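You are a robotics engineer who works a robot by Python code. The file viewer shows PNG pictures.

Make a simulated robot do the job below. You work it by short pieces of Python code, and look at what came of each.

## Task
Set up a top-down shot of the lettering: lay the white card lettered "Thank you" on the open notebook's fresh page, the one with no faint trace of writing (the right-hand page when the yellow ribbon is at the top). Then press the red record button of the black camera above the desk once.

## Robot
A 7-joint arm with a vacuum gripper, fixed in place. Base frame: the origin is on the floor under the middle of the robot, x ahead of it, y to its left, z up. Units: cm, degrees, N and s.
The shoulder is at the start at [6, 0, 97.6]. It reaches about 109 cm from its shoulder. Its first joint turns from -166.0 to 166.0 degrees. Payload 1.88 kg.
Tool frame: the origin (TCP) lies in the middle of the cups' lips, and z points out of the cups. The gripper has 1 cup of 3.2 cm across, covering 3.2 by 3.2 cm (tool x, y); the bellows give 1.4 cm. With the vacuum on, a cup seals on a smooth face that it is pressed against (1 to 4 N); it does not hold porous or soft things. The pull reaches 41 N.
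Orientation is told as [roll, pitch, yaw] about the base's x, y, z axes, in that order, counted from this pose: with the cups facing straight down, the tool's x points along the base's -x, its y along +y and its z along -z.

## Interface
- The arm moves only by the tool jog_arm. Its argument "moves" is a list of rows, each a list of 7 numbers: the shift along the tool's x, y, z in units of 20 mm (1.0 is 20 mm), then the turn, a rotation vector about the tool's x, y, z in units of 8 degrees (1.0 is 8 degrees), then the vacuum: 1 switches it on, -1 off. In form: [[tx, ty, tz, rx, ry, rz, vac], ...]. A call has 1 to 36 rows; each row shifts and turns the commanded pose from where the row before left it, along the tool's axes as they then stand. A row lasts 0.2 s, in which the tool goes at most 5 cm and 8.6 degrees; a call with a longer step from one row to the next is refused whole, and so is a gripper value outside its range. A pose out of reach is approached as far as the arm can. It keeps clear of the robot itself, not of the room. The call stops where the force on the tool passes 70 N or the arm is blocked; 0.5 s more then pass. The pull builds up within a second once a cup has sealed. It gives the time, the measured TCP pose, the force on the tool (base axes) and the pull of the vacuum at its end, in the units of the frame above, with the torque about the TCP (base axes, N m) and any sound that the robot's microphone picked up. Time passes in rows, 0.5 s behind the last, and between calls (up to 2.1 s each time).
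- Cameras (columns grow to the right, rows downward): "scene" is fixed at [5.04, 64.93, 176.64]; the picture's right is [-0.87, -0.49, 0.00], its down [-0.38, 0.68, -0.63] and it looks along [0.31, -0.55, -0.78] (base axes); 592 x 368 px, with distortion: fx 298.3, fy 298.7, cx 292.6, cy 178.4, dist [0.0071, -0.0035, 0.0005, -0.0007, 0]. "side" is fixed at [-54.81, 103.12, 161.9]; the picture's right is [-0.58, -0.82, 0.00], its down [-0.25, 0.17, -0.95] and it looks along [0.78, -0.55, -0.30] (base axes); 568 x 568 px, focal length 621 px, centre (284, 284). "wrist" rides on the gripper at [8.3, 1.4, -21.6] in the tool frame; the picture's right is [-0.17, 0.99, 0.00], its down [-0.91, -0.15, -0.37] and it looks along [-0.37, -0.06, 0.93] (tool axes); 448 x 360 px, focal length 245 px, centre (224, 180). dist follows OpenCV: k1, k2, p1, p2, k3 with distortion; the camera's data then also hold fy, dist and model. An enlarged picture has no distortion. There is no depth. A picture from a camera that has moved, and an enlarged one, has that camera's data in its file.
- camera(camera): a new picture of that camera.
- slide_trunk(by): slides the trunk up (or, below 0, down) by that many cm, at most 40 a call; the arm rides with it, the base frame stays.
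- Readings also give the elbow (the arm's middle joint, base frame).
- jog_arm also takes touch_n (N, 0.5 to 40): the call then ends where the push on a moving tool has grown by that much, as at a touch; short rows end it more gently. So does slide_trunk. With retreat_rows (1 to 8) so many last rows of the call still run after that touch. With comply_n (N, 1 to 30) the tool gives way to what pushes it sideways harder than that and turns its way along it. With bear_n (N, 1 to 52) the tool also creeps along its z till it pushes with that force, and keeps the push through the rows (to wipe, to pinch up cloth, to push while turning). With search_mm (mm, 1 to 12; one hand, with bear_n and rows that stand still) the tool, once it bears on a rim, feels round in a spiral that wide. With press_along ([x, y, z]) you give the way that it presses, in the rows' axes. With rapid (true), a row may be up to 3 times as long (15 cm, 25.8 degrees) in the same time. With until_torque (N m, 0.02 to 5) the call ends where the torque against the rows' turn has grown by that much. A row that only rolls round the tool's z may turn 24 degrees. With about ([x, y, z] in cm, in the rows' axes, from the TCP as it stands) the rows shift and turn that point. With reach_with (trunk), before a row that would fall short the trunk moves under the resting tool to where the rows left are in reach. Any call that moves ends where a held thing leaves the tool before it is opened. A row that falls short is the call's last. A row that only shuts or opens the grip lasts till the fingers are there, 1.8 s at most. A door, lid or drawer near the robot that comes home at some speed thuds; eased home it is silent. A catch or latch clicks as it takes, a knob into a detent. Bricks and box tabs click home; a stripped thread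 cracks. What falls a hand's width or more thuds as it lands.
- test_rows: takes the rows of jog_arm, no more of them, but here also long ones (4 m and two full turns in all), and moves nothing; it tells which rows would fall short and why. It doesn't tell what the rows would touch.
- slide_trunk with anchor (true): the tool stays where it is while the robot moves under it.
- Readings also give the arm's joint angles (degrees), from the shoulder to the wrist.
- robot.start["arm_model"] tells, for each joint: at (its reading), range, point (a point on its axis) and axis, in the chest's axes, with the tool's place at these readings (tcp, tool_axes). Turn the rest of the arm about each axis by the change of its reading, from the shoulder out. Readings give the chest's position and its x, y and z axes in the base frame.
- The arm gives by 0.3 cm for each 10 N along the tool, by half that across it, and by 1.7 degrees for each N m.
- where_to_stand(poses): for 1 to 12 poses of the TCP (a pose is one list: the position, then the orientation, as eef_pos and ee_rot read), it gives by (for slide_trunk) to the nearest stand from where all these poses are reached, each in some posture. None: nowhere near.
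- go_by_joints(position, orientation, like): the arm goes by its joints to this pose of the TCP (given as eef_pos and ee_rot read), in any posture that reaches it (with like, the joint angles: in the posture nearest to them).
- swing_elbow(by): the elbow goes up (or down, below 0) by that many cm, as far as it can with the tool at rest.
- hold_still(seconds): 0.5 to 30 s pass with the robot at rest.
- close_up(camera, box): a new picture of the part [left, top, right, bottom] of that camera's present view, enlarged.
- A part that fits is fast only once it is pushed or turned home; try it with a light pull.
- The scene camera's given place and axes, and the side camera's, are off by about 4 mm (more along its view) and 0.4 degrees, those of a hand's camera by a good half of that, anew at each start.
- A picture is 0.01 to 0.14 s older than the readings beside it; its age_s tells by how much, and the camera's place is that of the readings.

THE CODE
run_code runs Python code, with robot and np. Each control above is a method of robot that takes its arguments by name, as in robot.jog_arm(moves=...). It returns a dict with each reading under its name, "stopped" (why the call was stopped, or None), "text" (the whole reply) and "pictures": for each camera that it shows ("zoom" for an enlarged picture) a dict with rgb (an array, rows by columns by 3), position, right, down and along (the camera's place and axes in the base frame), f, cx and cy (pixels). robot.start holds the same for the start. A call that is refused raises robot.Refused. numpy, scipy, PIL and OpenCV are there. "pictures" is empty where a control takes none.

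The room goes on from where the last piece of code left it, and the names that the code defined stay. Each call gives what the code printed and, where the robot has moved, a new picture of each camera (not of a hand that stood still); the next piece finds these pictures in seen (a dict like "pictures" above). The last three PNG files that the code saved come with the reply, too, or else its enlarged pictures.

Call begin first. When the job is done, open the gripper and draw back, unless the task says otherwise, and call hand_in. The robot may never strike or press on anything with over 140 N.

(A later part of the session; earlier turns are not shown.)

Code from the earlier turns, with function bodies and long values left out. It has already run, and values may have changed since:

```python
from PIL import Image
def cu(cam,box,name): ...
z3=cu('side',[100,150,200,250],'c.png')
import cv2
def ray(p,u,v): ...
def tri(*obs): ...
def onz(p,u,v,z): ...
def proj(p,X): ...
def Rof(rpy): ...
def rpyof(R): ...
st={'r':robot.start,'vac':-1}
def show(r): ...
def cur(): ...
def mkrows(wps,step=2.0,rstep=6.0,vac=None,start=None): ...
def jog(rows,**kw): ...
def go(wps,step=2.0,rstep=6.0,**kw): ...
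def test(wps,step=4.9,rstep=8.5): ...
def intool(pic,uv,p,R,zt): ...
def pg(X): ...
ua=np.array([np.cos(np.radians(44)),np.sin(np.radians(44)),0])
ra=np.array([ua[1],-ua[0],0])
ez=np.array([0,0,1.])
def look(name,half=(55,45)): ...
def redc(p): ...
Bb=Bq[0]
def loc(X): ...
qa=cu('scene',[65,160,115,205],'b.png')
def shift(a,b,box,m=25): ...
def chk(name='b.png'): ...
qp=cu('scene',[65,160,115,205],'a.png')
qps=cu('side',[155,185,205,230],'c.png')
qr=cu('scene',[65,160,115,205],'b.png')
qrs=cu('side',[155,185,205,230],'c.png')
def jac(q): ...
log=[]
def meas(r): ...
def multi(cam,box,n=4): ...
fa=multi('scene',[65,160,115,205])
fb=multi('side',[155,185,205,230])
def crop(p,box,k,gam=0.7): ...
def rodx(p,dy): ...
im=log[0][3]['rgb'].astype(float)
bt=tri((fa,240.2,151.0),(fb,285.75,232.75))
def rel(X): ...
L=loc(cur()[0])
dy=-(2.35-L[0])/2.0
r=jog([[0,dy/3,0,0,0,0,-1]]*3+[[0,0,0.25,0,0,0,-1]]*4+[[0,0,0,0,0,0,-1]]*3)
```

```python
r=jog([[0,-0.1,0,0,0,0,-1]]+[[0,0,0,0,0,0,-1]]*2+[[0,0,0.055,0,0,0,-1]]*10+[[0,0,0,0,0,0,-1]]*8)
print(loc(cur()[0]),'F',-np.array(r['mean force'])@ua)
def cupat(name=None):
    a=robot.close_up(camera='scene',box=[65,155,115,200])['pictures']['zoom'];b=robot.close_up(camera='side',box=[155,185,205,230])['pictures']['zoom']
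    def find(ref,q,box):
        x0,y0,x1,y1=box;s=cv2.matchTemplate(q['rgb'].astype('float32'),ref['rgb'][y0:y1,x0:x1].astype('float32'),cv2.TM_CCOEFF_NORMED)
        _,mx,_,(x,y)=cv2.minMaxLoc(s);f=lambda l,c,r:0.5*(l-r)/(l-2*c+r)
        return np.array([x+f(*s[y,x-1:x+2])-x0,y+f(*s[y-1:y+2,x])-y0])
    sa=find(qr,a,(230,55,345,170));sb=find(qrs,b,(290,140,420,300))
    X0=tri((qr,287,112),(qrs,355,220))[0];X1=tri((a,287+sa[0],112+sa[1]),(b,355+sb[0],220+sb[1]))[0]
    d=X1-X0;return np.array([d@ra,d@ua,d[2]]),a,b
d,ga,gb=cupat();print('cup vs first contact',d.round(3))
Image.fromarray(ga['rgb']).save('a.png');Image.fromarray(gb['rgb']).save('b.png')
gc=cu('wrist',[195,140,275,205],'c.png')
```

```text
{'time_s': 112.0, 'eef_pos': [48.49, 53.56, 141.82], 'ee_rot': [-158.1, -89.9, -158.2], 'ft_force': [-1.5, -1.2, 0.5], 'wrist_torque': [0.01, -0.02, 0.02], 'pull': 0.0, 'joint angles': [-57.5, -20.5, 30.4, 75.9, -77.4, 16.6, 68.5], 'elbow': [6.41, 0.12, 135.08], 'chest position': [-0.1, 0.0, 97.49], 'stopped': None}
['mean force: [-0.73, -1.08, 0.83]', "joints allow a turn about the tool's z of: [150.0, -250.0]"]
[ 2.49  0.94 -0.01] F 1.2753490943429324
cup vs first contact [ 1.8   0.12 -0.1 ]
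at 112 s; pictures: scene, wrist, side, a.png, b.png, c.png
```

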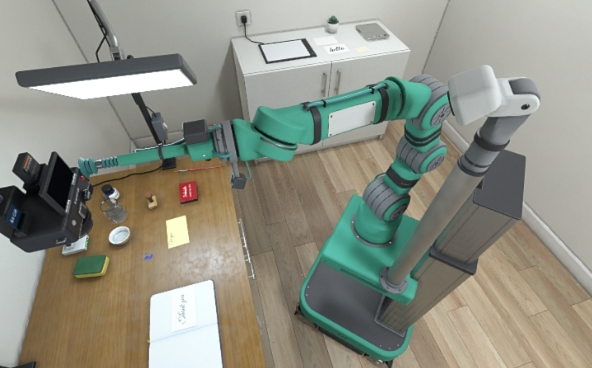

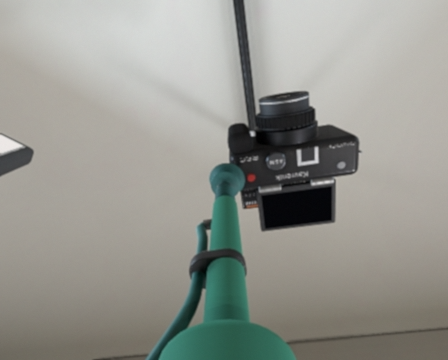

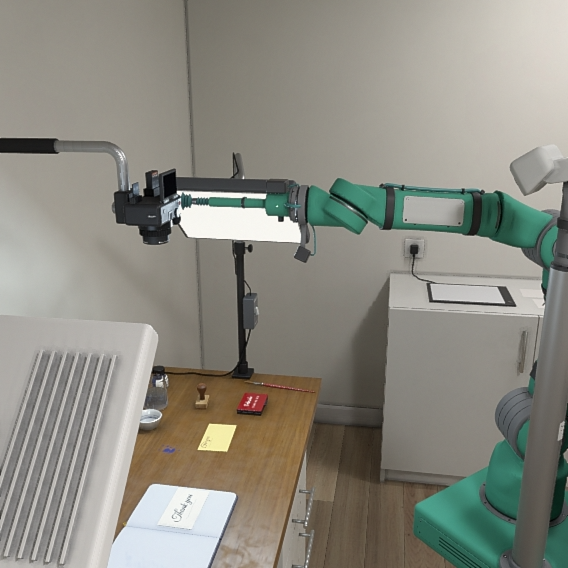

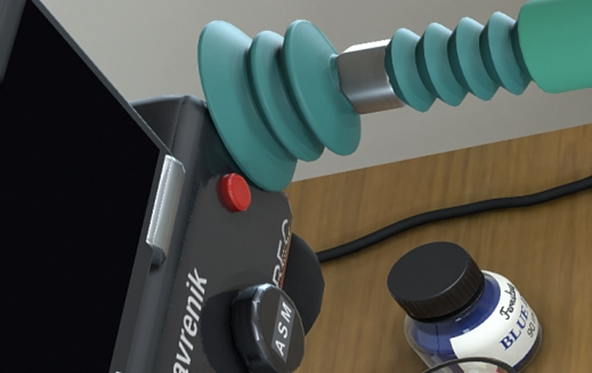

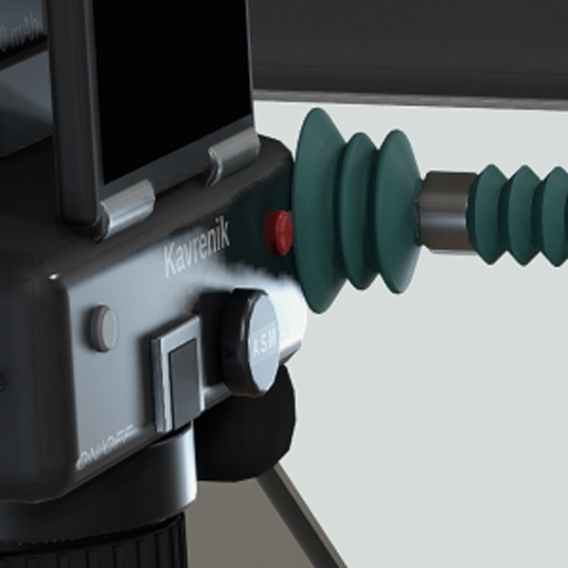

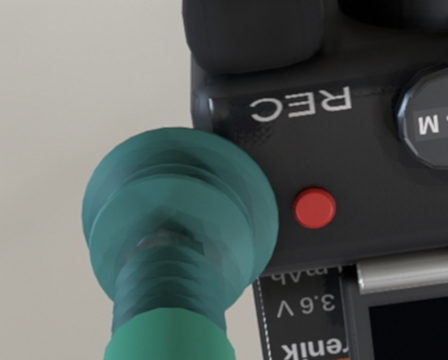

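```python
def find(ref,q,box):
    x0,y0,x1,y1=box;s=cv2.matchTemplate(q['rgb'].astype('float32'),ref['rgb'][y0:y1,x0:x1].astype('float32'),cv2.TM_CCOEFF_NORMED)
    _,mx,_,(x,y)=cv2.minMaxLoc(s);f=lambda l,c,r:0.5*(l-r)/(l-2*c+r)
    return np.array([x+f(*s[y,x-1:x+2])-x0,y+f(*s[y-1:y+2,x])-y0])
def state(a,b):
    sa=find(qr,a,(230,55,345,170));sb=find(qrs,b,(290,140,420,300))
    X0=tri((qr,287,112),(qrs,355,220))[0];X1=tri((a,287+sa[0],112+sa[1]),(b,355+sb[0],220+sb[1]))[0]
    ca=find(qr,a,(370,62,470,128));cb=find(qrs,b,(420,178,520,280))
    Y0=tri((qr,420,95),(qrs,470,229))[0];Y1=tri((a,420+ca[0],95+ca[1]),(b,470+cb[0],229+cb[1]))[0]
    M=np.array([ra,ua,ez]);return M@(X1-X0),M@(Y1-Y0),ca
log2=[]
def rec(r):
    d,a,b=cupat();c,k,ca=state(a,b);F=np.array([ra,ua,ez])@np.array(r['mean force'])
    x=rodx(a,ca[1]);log2.append((a,b,r))
    print('tcp',loc(np.array(r['eef_pos'])),'cup',c.round(3),'folds',k.round(3),'len',round(x-ca[0],1),'F',F)
r=robot.hold_still(seconds=2);st['r']=r;rec(r)
for i in range(10):
    r=robot.jog_arm(moves=[[0,0,-0.04,0,0,0,-1]]+[[0,0,0,0,0,0,-1]]*8);st['r']=r;rec(r)
Image.fromarray(np.vstack([np.hstack([l[1]['rgb'][100:330,250:450] for l in log2[j:j+5]]) for j in (0,5)])).save('a.png')
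```

```text
tcp [ 2.49  0.94 -0.01] cup [ 1.8   0.12 -0.1 ] folds [ 1.76  0.12 -0.07] len 512.2 F [ 0.06 -1.45  0.51]
tcp [ 2.51  0.92 -0.01] cup [ 1.81  0.12 -0.1 ] folds [ 1.78  0.13 -0.07] len 513.7 F [ 0.05 -1.2  -0.32]
tcp [ 2.62  0.87 -0.09] cup [ 1.68  0.08 -0.06] folds [ 1.67  0.08 -0.04] len 515.9 F [ 0.21 -0.99  0.03]
tcp [ 2.63  0.86 -0.08] cup [ 1.7   0.09 -0.05] folds [ 1.68  0.09 -0.03] len 517.1 F [ 0.23 -0.99 -0.03]
tcp [ 2.57  0.69 -0.11] cup [ 1.68  0.07 -0.1 ] folds [ 1.67  0.07 -0.08] len 521.7 F [ 0.04 -0.66  0.26]
tcp [ 2.63  0.52 -0.08] cup [ 1.75  0.04 -0.08] folds [ 1.74  0.03 -0.07] len 525.5 F [-0.04 -0.33 -0.08]
tcp [2.56 0.49 0.03] cup [1.72 0.   0.03] folds [1.73 0.01 0.04] len 528.1 F [-0.13 -0.13 -0.06]
tcp [2.47 0.43 0.12] cup [ 1.6  -0.01  0.04] folds [ 1.61 -0.01  0.04] len 529.5 F [-0.02 -0.28  0.  ]
tcp [2.45 0.33 0.09] cup [ 1.68 -0.1   0.05] folds [ 1.69 -0.09  0.05] len 529.8 F [-0.02 -0.15  0.03]
tcp [2.45 0.26 0.06] cup [ 1.66 -0.19 -0.01] folds [ 1.67 -0.18 -0.02] len 529.6 F [ 0.03 -0.31 -0.11]
tcp [2.59 0.09 0.04] cup [ 1.73 -0.31 -0.01] folds [ 1.8   0.   -0.06] len 529.4 F [-0.08  0.3  -0.02]
at 133 s; pictures: scene, wrist, side, a.png
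```

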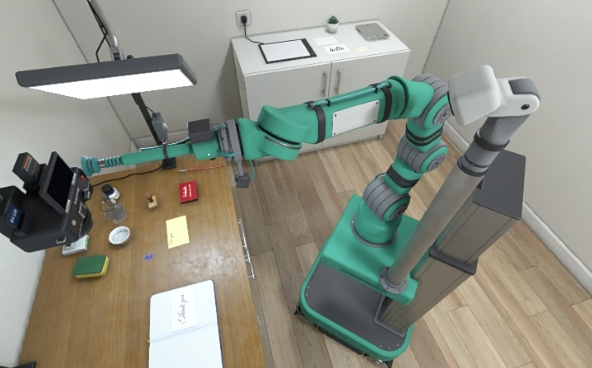

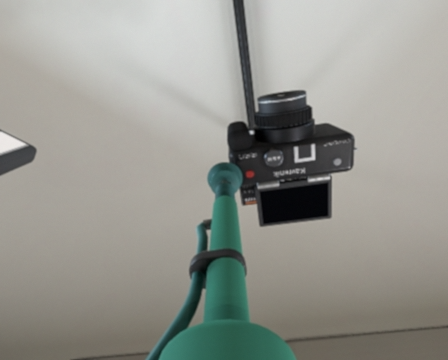

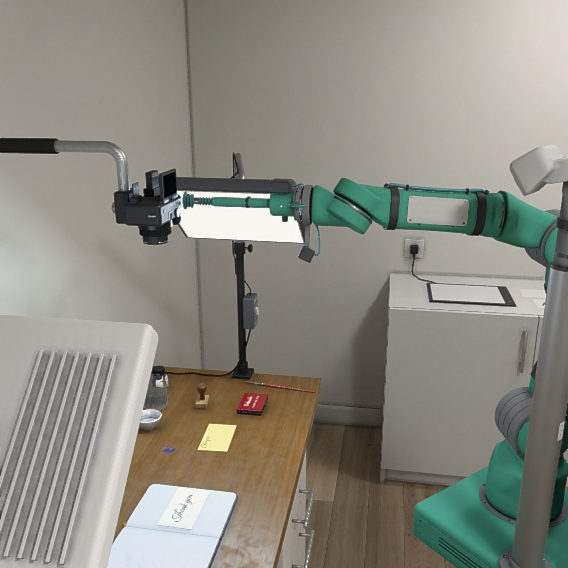

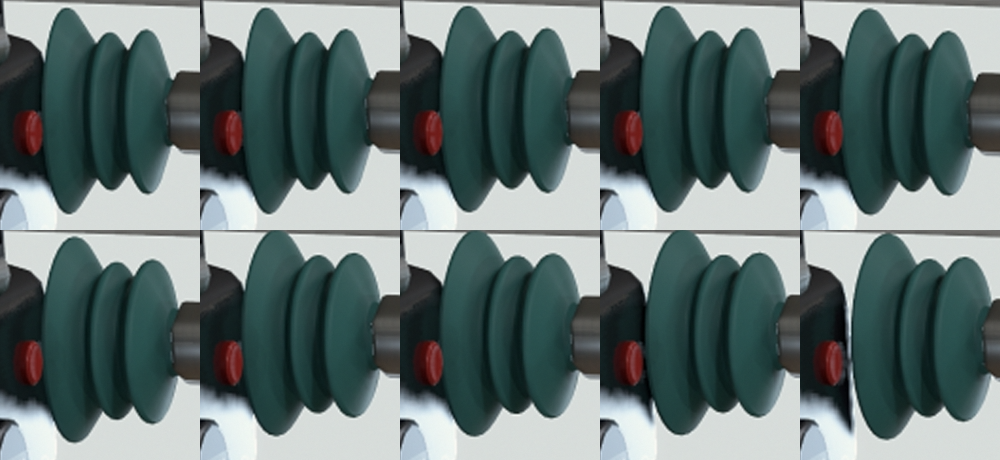

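```python
def rec2(r):
    d,a,b=cupat();F=np.array([ra,ua,ez])@np.array(r['mean force'])
    ca=find(qr,a,(325,65,410,135));x=rodx(a,ca[1]);log2.append((a,b,r))
    print('tcp',loc(np.array(r['eef_pos'])),'cup',d.round(3),'len',round(x-ca[0],1),'F',F);return d,F
def stp(dr,du,dz,n=1,wait=8,**kw):
    r=robot.jog_arm(moves=[[-dz/2/n,-dr/2/n,du/2/n,0,0,0,-1]]*n+[[0,0,0,0,0,0,-1]]*wait,**kw);st['r']=r;return r
log2=[]
stp(0,-0.4,0,wait=2)
d,F=rec2(stp(-0.85,0,0,n=2))
d,F=rec2(stp(0.85-d[0],0.2,-d[2]))
for i in range(8):
    if d[1]>-0.09 or F[1]<-0.6: break
    d,F=rec2(stp(0,0.09,0))
def sheet(ls,name):
    Image.fromarray(np.vstack([np.hstack([cv2.resize(l[1]['rgb'][120:330,250:400],None,fx=2,fy=2,interpolation=cv2.INTER_CUBIC) for l in ls]),
      np.hstack([cv2.resize(l[0]['rgb'][50:260,180:330],None,fx=2,fy=2,interpolation=cv2.INTER_CUBIC) for l in ls])])).save(name)
sheet(log2[-4:],'a.png')
gc=cu('wrist',[195,140,275,205],'c.png')
```

```text
tcp [ 1.71 -0.21  0.05] cup [ 0.86 -0.72  0.04] len 530.8 F [ 0.02  0.19 -0.01]
tcp [ 1.68 -0.05  0.07] cup [ 0.86 -0.51  0.01] len 530.6 F [-0.2  -0.05  0.07]
tcp [ 1.67 -0.04  0.07] cup [ 0.86 -0.51  0.01] len 530.9 F [0.05 0.09 0.24]
tcp [1.75 0.1  0.11] cup [ 0.89 -0.39  0.03] len 530.5 F [-0.21 -0.19 -0.19]
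tcp [ 1.66  0.12 -0.05] cup [ 0.8  -0.28  0.01] len 530.6 F [-0.17  0.1   0.04]
tcp [ 1.54  0.34 -0.08] cup [ 0.84 -0.16  0.01] len 530.0 F [-0.04 -0.01 -0.01]
tcp [ 1.67  0.44 -0.11] cup [ 0.88 -0.12 -0.08] len 525.9 F [ 0.02 -0.55  0.16]
tcp [ 1.48  0.47 -0.01] cup [ 0.82 -0.1  -0.07] len 524.7 F [ 0.36 -0.25 -0.12]
tcp [ 1.66  0.63 -0.02] cup [ 0.87 -0.06 -0.06] len 522.2 F [ 0.34 -0.64 -0.18]
at 151 s; pictures: scene, wrist, side, a.png, c.png
```

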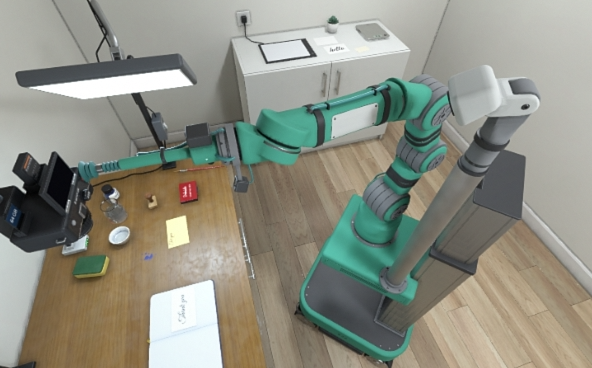

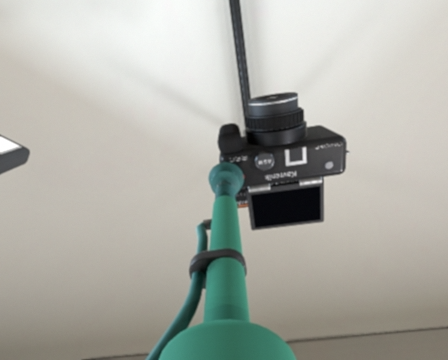

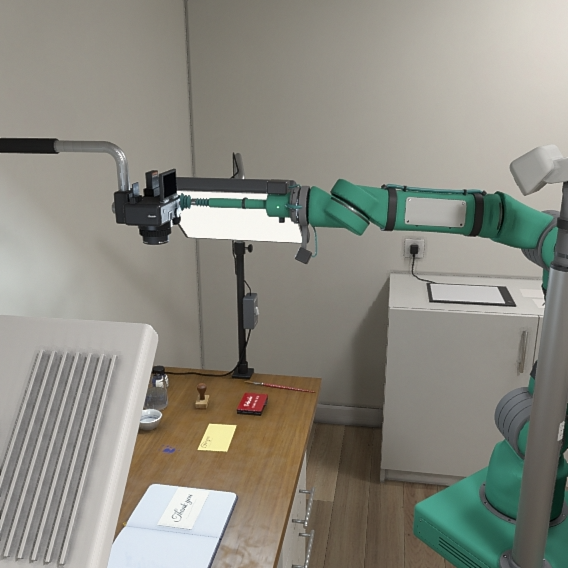

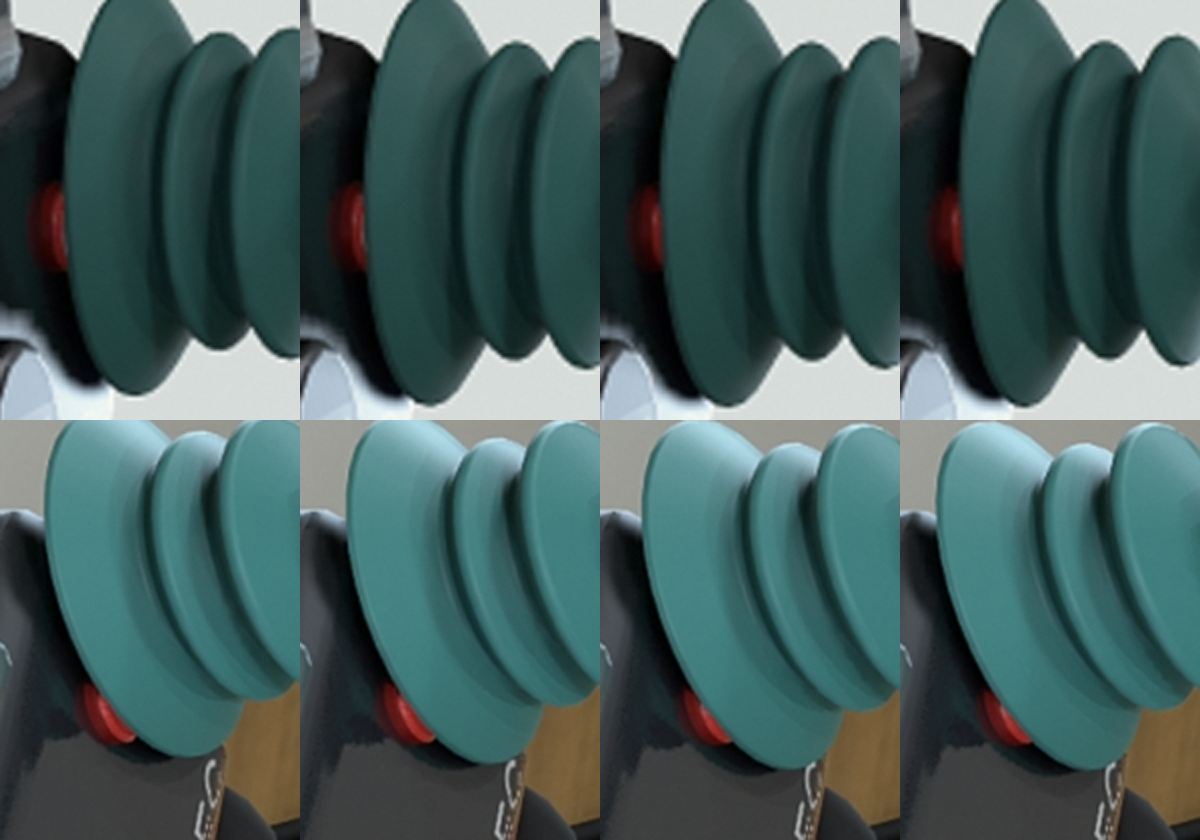

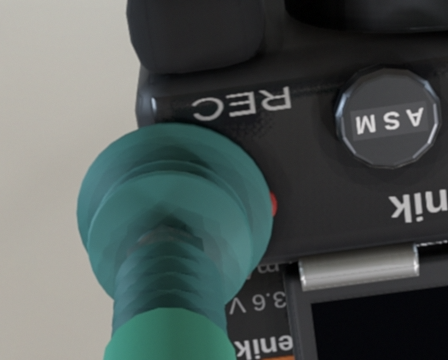

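```python
r=stp(0,-4,0,n=4,wait=2)
BT=Bb+0.26*ra+0.30*ua   # button top in the arm's own readings
th=np.radians(30);Rt=Rof([0,-90,14]);ax=Rt[:,2];print(ax@ua,ax@ra)
Ct=BT+(-0.12+1.6*np.cos(th))*ra-1.6*np.sin(th)*ua
test([(Ct-4*ua,Rt),(Ct+2*ax,None)])
r=go([(Ct-4*ua,Rt)],step=0.6,rstep=2.5)
r=go([(Ct-0.8*ua,Rt)],step=0.4,touch_n=3)
r=robot.hold_still(seconds=1);st['r']=r
p,R=cur();print('err',np.array([ra,ua,ez])@(p-(Ct-0.8*ua)),R[:,2]@ra,R[:,2]@ez)
ha=cu('scene',[65,155,115,200],'a.png');hb=cu('side',[155,185,205,230],'b.png');hc=cu('wrist',[195,140,275,205],'c.png')
```

```text
0.8660254037844385 0.49999999999999983
6 every row is in reach
{'time_s': 155.1, 'eef_pos': [43.76, 50.18, 141.75], 'ee_rot': [-163.3, -90.0, 177.8], 'ft_force': [-0.4, 0.4, -0.1], 'wrist_torque': [-0.01, -0.01, -0.02], 'pull': 0.0, 'joint angles': [-79.0, -13.9, 33.5, 64.9, -108.9, 76.4, 62.5], 'elbow': [7.24, 5.33, 134.28], 'chest position': [-0.1, 0.03, 97.49], 'stopped': None}
["joints allow a turn about the tool's z of: [120.0, -240.0]"]
{'time_s': 157.3, 'eef_pos': [46.38, 52.81, 141.75], 'ee_rot': [-100.8, -89.9, 114.8], 'ft_force': [0.4, 0.6, 0.0], 'wrist_torque': [-0.02, 0.0, 0.0], 'pull': 0.0, 'joint angles': [-76.9, -7.8, 31.8, 59.7, -107.6, 74.4, 62.1], 'elbow': [7.97, 8.92, 133.73], 'chest position': [-0.1, 0.04, 97.49], 'stopped': None}
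["joints allow a turn about the tool's z of: [120.0, -230.0]"]
err [ 0.04  0.18 -0.08] 0.5030170789918879 0.0016441382897656731
at 158 s; pictures: scene, wrist, side, a.png, b.png, c.png
```

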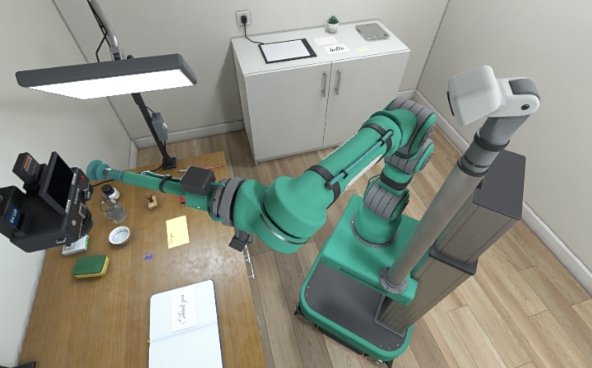

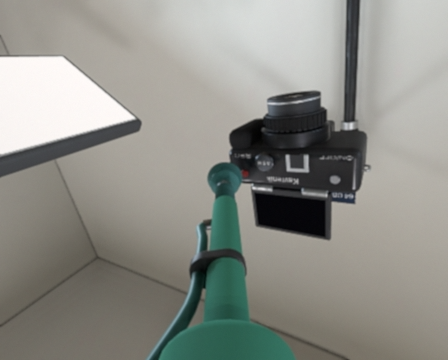

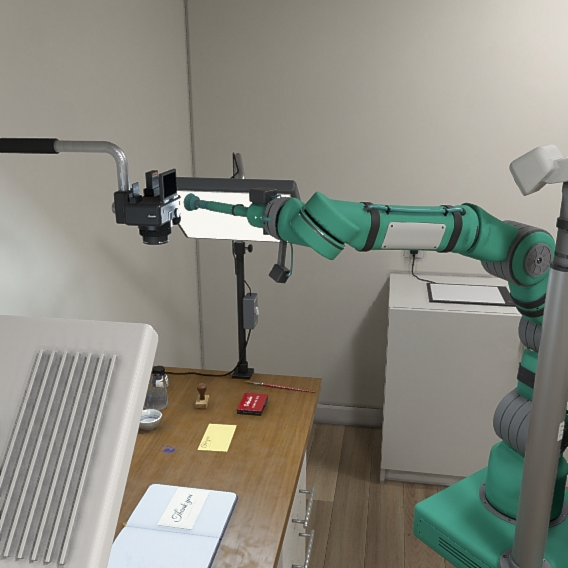

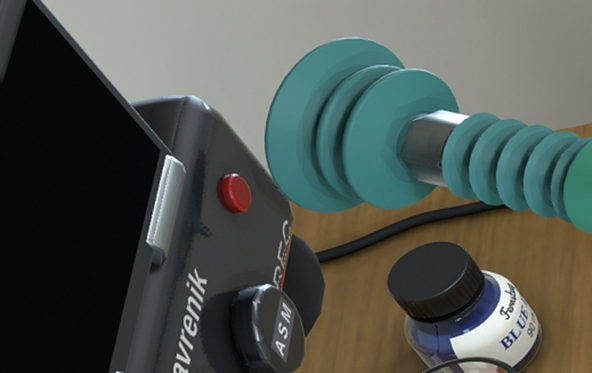

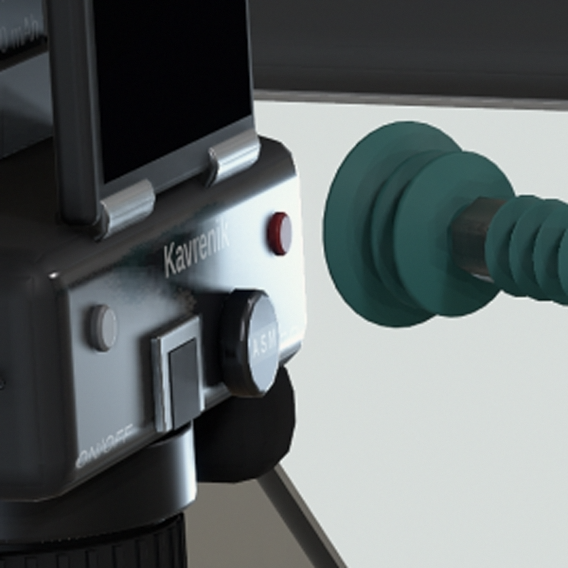

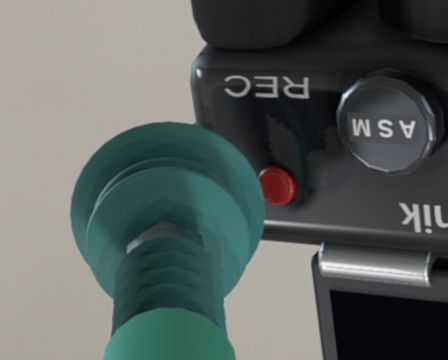

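```python
from scipy.optimize import least_squares
def fixcam(p,ref,uv):
    o,d=ray(ref,*uv);X=bt[0];off=(X-o)-((X-o)@d)*d
    q=dict(p);q['position']=np.array(p['position'])+off;return q
def fitlip(a,b,pa,pb,n):
    A=fixcam(a,fa,(240.2,151.0));Bc=fixcam(b,fb,(285.75,232.75))
    def res(x):
        c=bt[0]+x[0]*ra+x[1]*ua+x[2]*ez;out=[]
        for cam,pts in ((A,pa),(Bc,pb)):
            for uv in pts:
                o,d=ray(cam,*uv);t=((c-o)@n)/(d@n);out.append(np.linalg.norm(o+t*d-c)-x[3])
        return out
    s=least_squares(res,[1.3,-1.5,0,1.6]);return s.x,np.abs(s.fun).max()
x,e=fitlip(ha,hb,[(352,37),(300,62),(275,100),(265,145),(277,185),(300,206),(325,212),(385,47)],[(412,121),(360,142),(332,185),(323,232),(335,283),(365,316),(400,327),(445,135)],ax)
print(x,e,'leading rim r,u:',x[0]-x[3]*np.cos(th),x[1]+x[3]*np.sin(th))
print(proj(fixcam(ha,fa,(240.2,151.0)),bt[0]))
# has the camera body shifted since the start?
n2=robot.close_up(camera='side',box=[100,150,200,250])['pictures']['zoom']
print('camera shift px',find(z3,n2,(70,150,330,440)),'px/cm',n2['f']/114)
```

```text
[ 1.24 -1.49 -0.04  1.61] 0.03079421647261693 leading rim r,u: -0.14937685143601476 -0.6864025868878783
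[240.21 192.19]
camera shift px [ 0.97 -0.73] px/cm 30.919298245614037
at 158 s; pictures: 235_zoom.png
```

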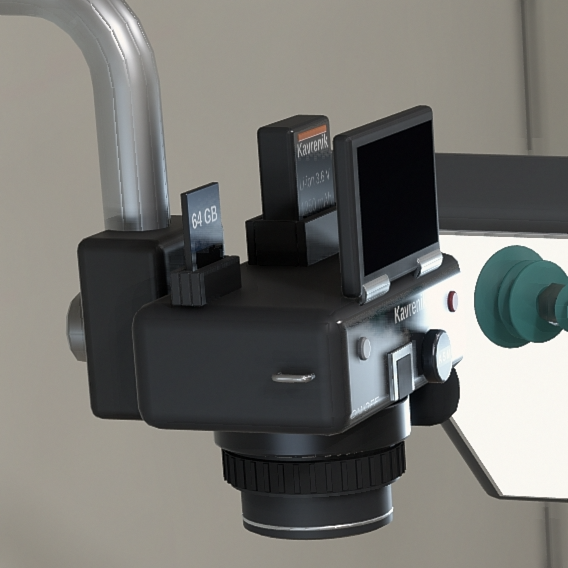

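```python
p,R=cur()
def row(v): return [float(x) for x in (R.T@v/2)]+[0,0,0,-1]
dirn=np.cos(np.radians(21))*ua+np.sin(np.radians(21))*ra
rows=[row(0.17*ua)]*4+[row(0.1*dirn)]*24
r=jog(rows,touch_n=6)
print(np.array([ra,ua,ez])@(cur()[0]-Ct),'F',np.array([ra,ua,ez])@np.array(r['ft_force']))
ia=cu('scene',[65,155,115,200],'a.png');ib=cu('side',[155,185,205,230],'b.png');ic=cu('wrist',[195,140,275,205],'c.png')
```

```text
{'time_s': 162.7, 'eef_pos': [47.72, 53.49, 141.98], 'ee_rot': [-143.8, -89.9, 157.6], 'ft_force': [-3.2, -3.5, 0.4], 'wrist_torque': [-0.01, -0.03, 0.09], 'pull': 0.1, 'joint angles': [-75.2, -5.6, 31.0, 57.8, -106.4, 72.2, 62.2], 'elbow': [8.34, 9.69, 133.57], 'chest position': [-0.13, 0.0, 97.49], 'stopped': "stopped in row 19: the force on the tool changed by as much as was asked; the commanded pose now lies on the row's line, as far along as the tool got"}
["joints allow a turn about the tool's z of: [120.0, -230.0]", 'heard: click', "stopped in row 19: the force on the tool changed by as much as was asked; the commanded pose now lies on the row's line, as far along as the tool got"]
[0.48 0.83 0.15] F [ 0.29 -4.73  0.4 ]
at 163 s; pictures: scene, wrist, side, a.png, b.png, c.png
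```

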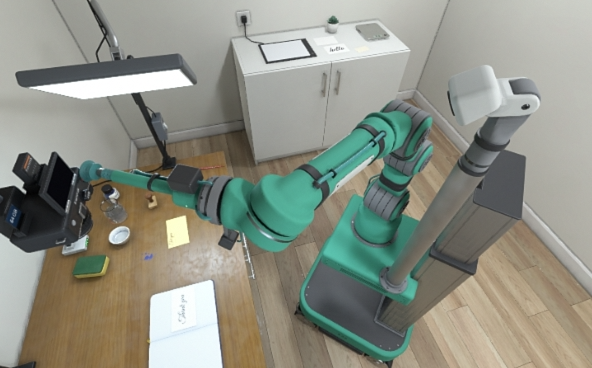

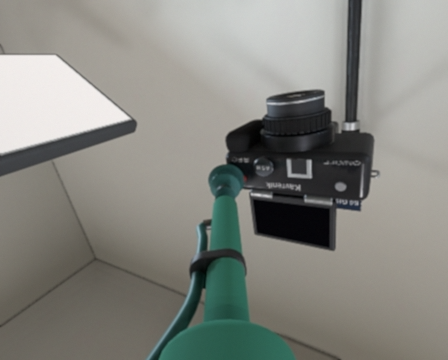

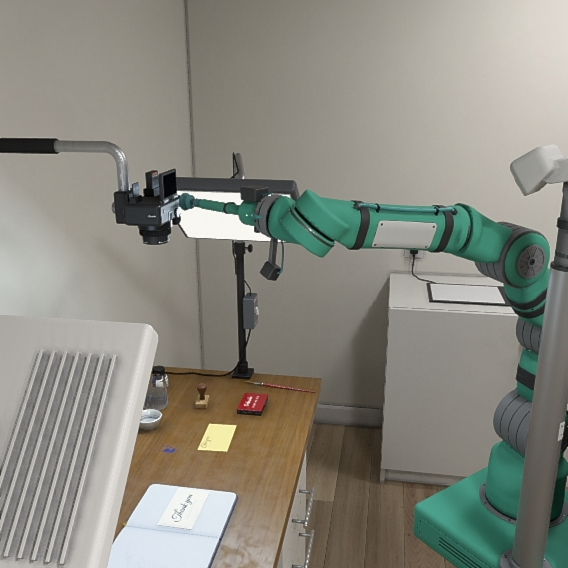

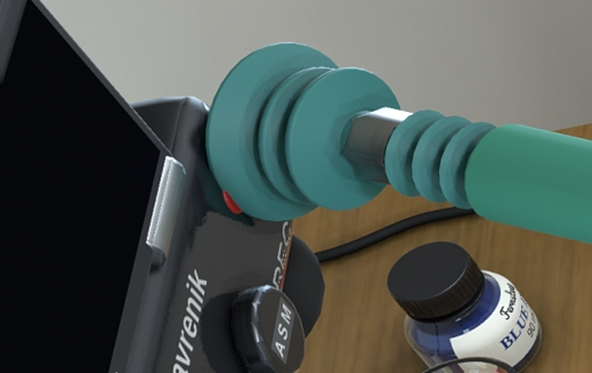

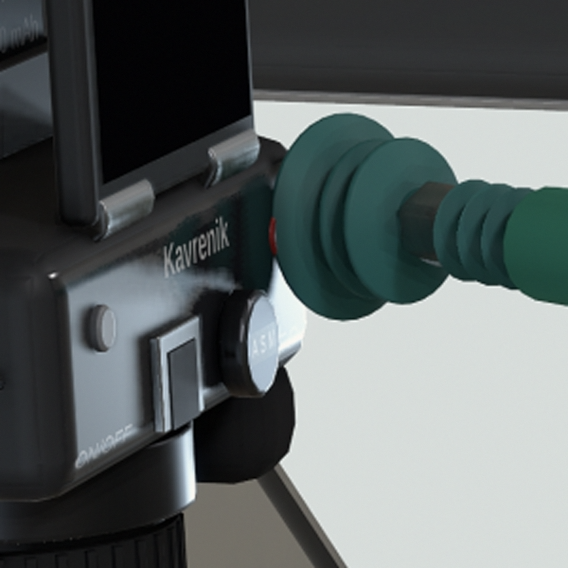

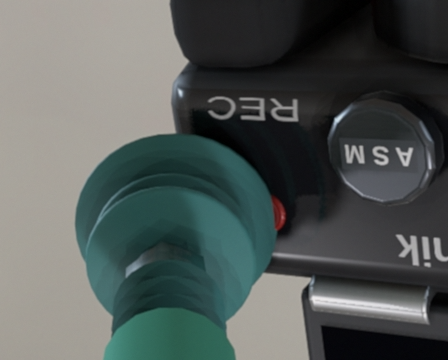

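```python
p,R=cur()
r=jog([row(-0.6*dirn)]*4+[row(-1.5*ua)]*7)
print(r['text'])
ja=cu('scene',[0,140,120,260],'a.png');jb=cu('side',[100,150,200,250],'b.png')
print('camera shift px',find(z3,jb,(70,150,330,440)))
W=robot.camera(camera='wrist')['pictures']['wrist'];c=proj(W,Bb-3*ra)
jc=cu('wrist',[int(c[0]-65),int(c[1]-55),int(c[0]+65),int(c[1]+55)],'c.png')
```

```text
{'time_s': 165.2, 'eef_pos': [38.17, 45.46, 141.85], 'ee_rot': [-138.7, -89.7, 152.7], 'ft_force': [-0.6, 0.1, -0.2], 'wrist_torque': [0.04, 0.02, 0.02], 'pull': 0.0, 'joint angles': [-86.2, -22.8, 34.9, 72.6, -113.4, 85.9, 59.4], 'elbow': [6.07, 0.24, 134.6], 'chest position': [-0.11, 0.01, 97.49], 'stopped': None}
["joints allow a turn about the tool's z of: [120.0, -230.0]"]
time_s: 165.2
eef_pos: [38.17, 45.46, 141.85]
ee_rot: [-138.7, -89.7, 152.7]
ft_force: [-0.6, 0.1, -0.2]
wrist_torque: [0.04, 0.02, 0.02]
pull: 0.0
joint angles: [-86.2, -22.8, 34.9, 72.6, -113.4, 85.9, 59.4]
elbow: [6.07, 0.24, 134.6]
joints allow a turn about the tool's z of: [120.0, -230.0]
trunk travel left (down, up): [-41.9, 17.1]
chest position: [-0.11, 0.01, 97.49]
chest axes: [[1.0, 0.0, 0.0003], [0.0, 1.0, -0.0008], [-0.0003, 0.0008, 1.0]]
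camera shift px [ 0.64 -0.58]
at 165 s; pictures: scene, wrist, side, a.png, b.png, c.png
```

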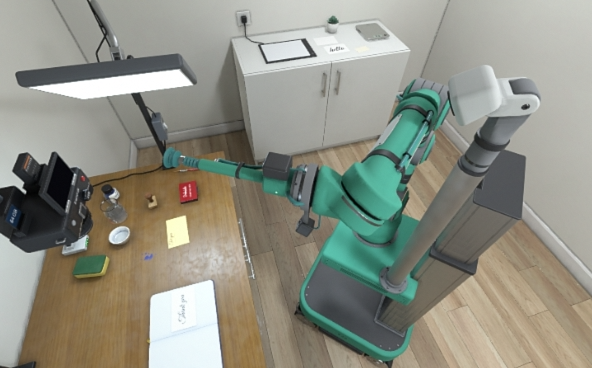

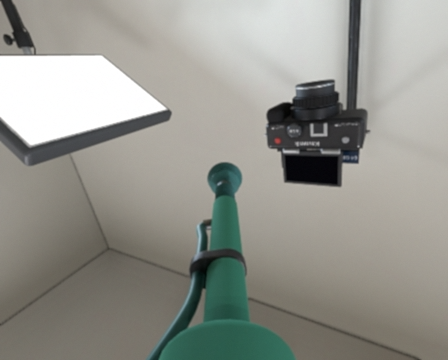

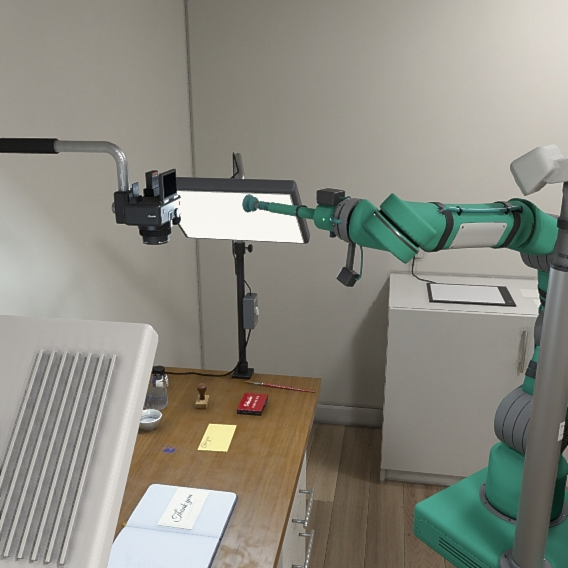

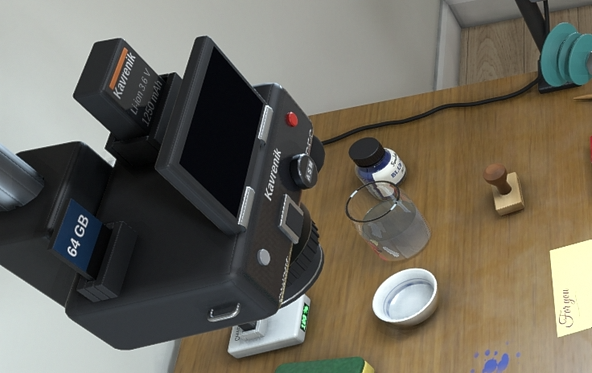

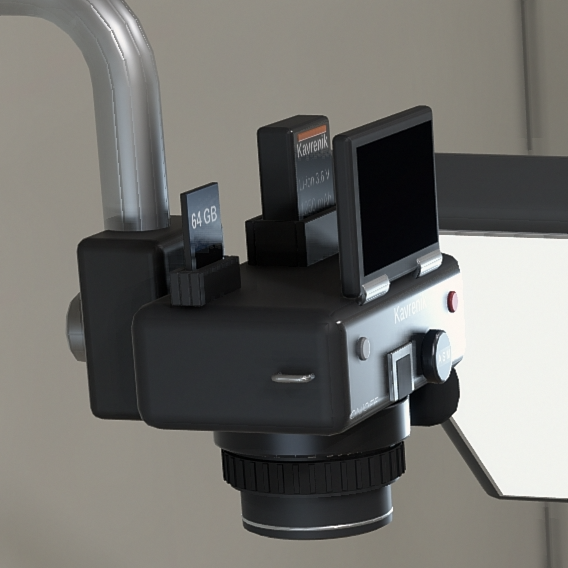

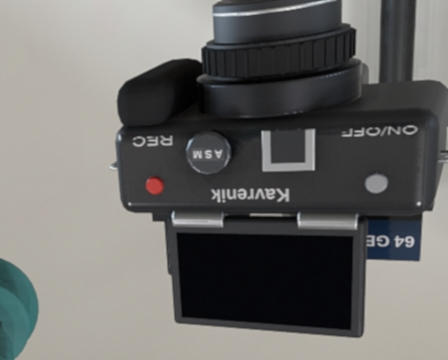

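```python
print('sounds during the light probing:',[l for x in log2 for l in x[2]['text'].split('\n') if 'heard' in l])
wps=[([37,30,130],[0,-55,14]),([36,14,115],[0,-15,10])]
test(wps)
r=go(wps,step=2.0,rstep=4)
ka=cu('scene',[130,270,260,368],'a.png');kb=cu('side',[100,460,260,568],'b.png');kc=cu('scene',[50,150,260,290],'c.png')
```

```text
sounds during the light probing: []
10 every row is in reach
{'time_s': 170.3, 'eef_pos': [35.68, 14.08, 114.98], 'ee_rot': [0.4, -15.0, 9.6], 'ft_force': [-0.4, -0.5, -0.4], 'wrist_torque': [0.01, -0.01, -0.01], 'pull': 0.0, 'joint angles': [-29.8, -36.0, 25.1, 90.6, -37.5, 104.2, -12.9], 'elbow': [-4.07, -5.9, 133.78], 'chest position': [-0.11, -0.02, 97.49], 'stopped': None}
["joints allow a turn about the tool's z of: [10.0, -160.0]"]
at 170 s; pictures: scene, wrist, side, a.png, b.png, c.png
```

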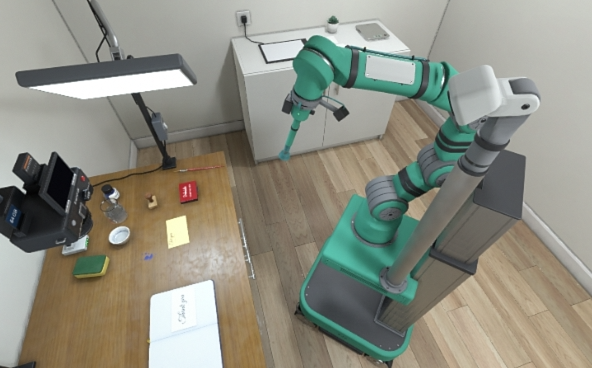

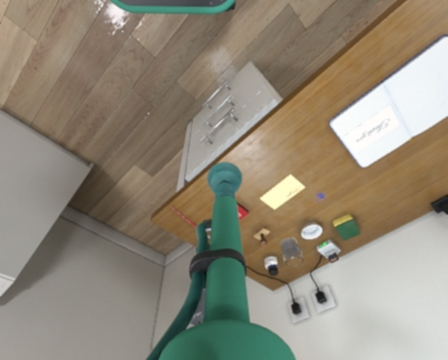

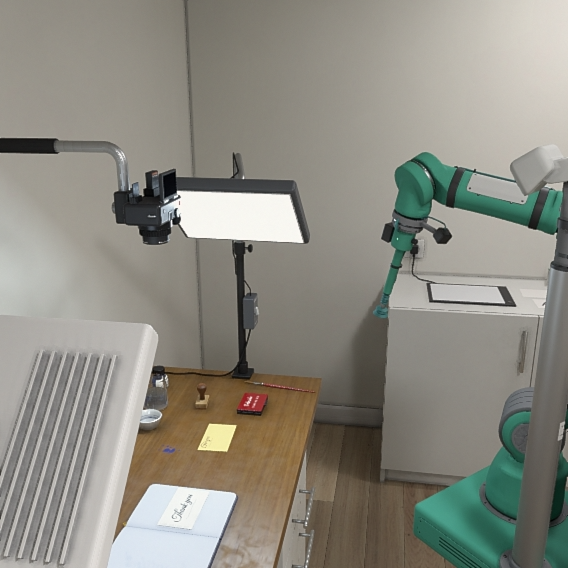

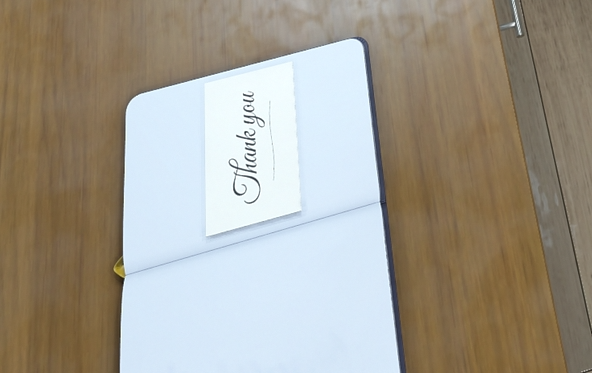

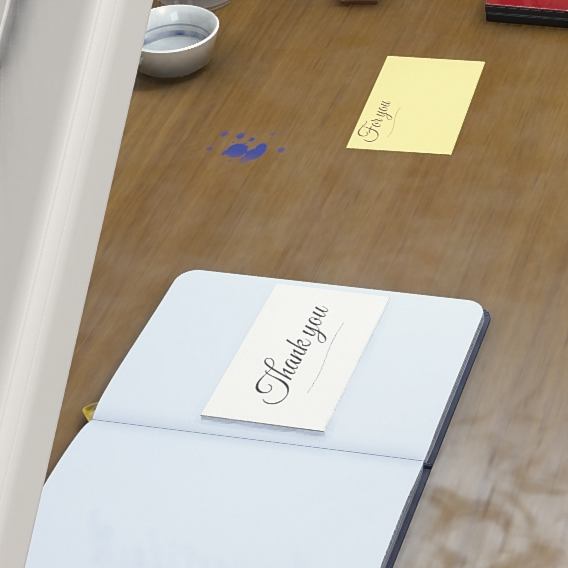

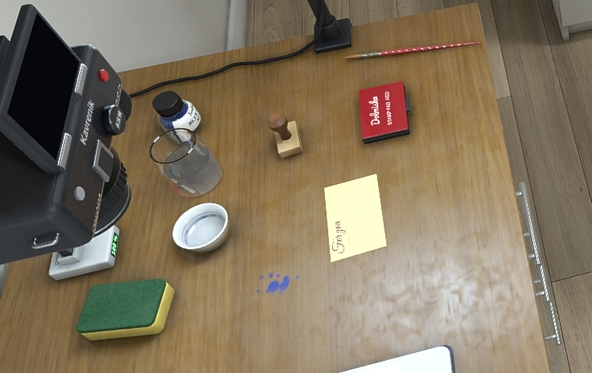

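Request:
hand_in()

```text
Handed in.
```

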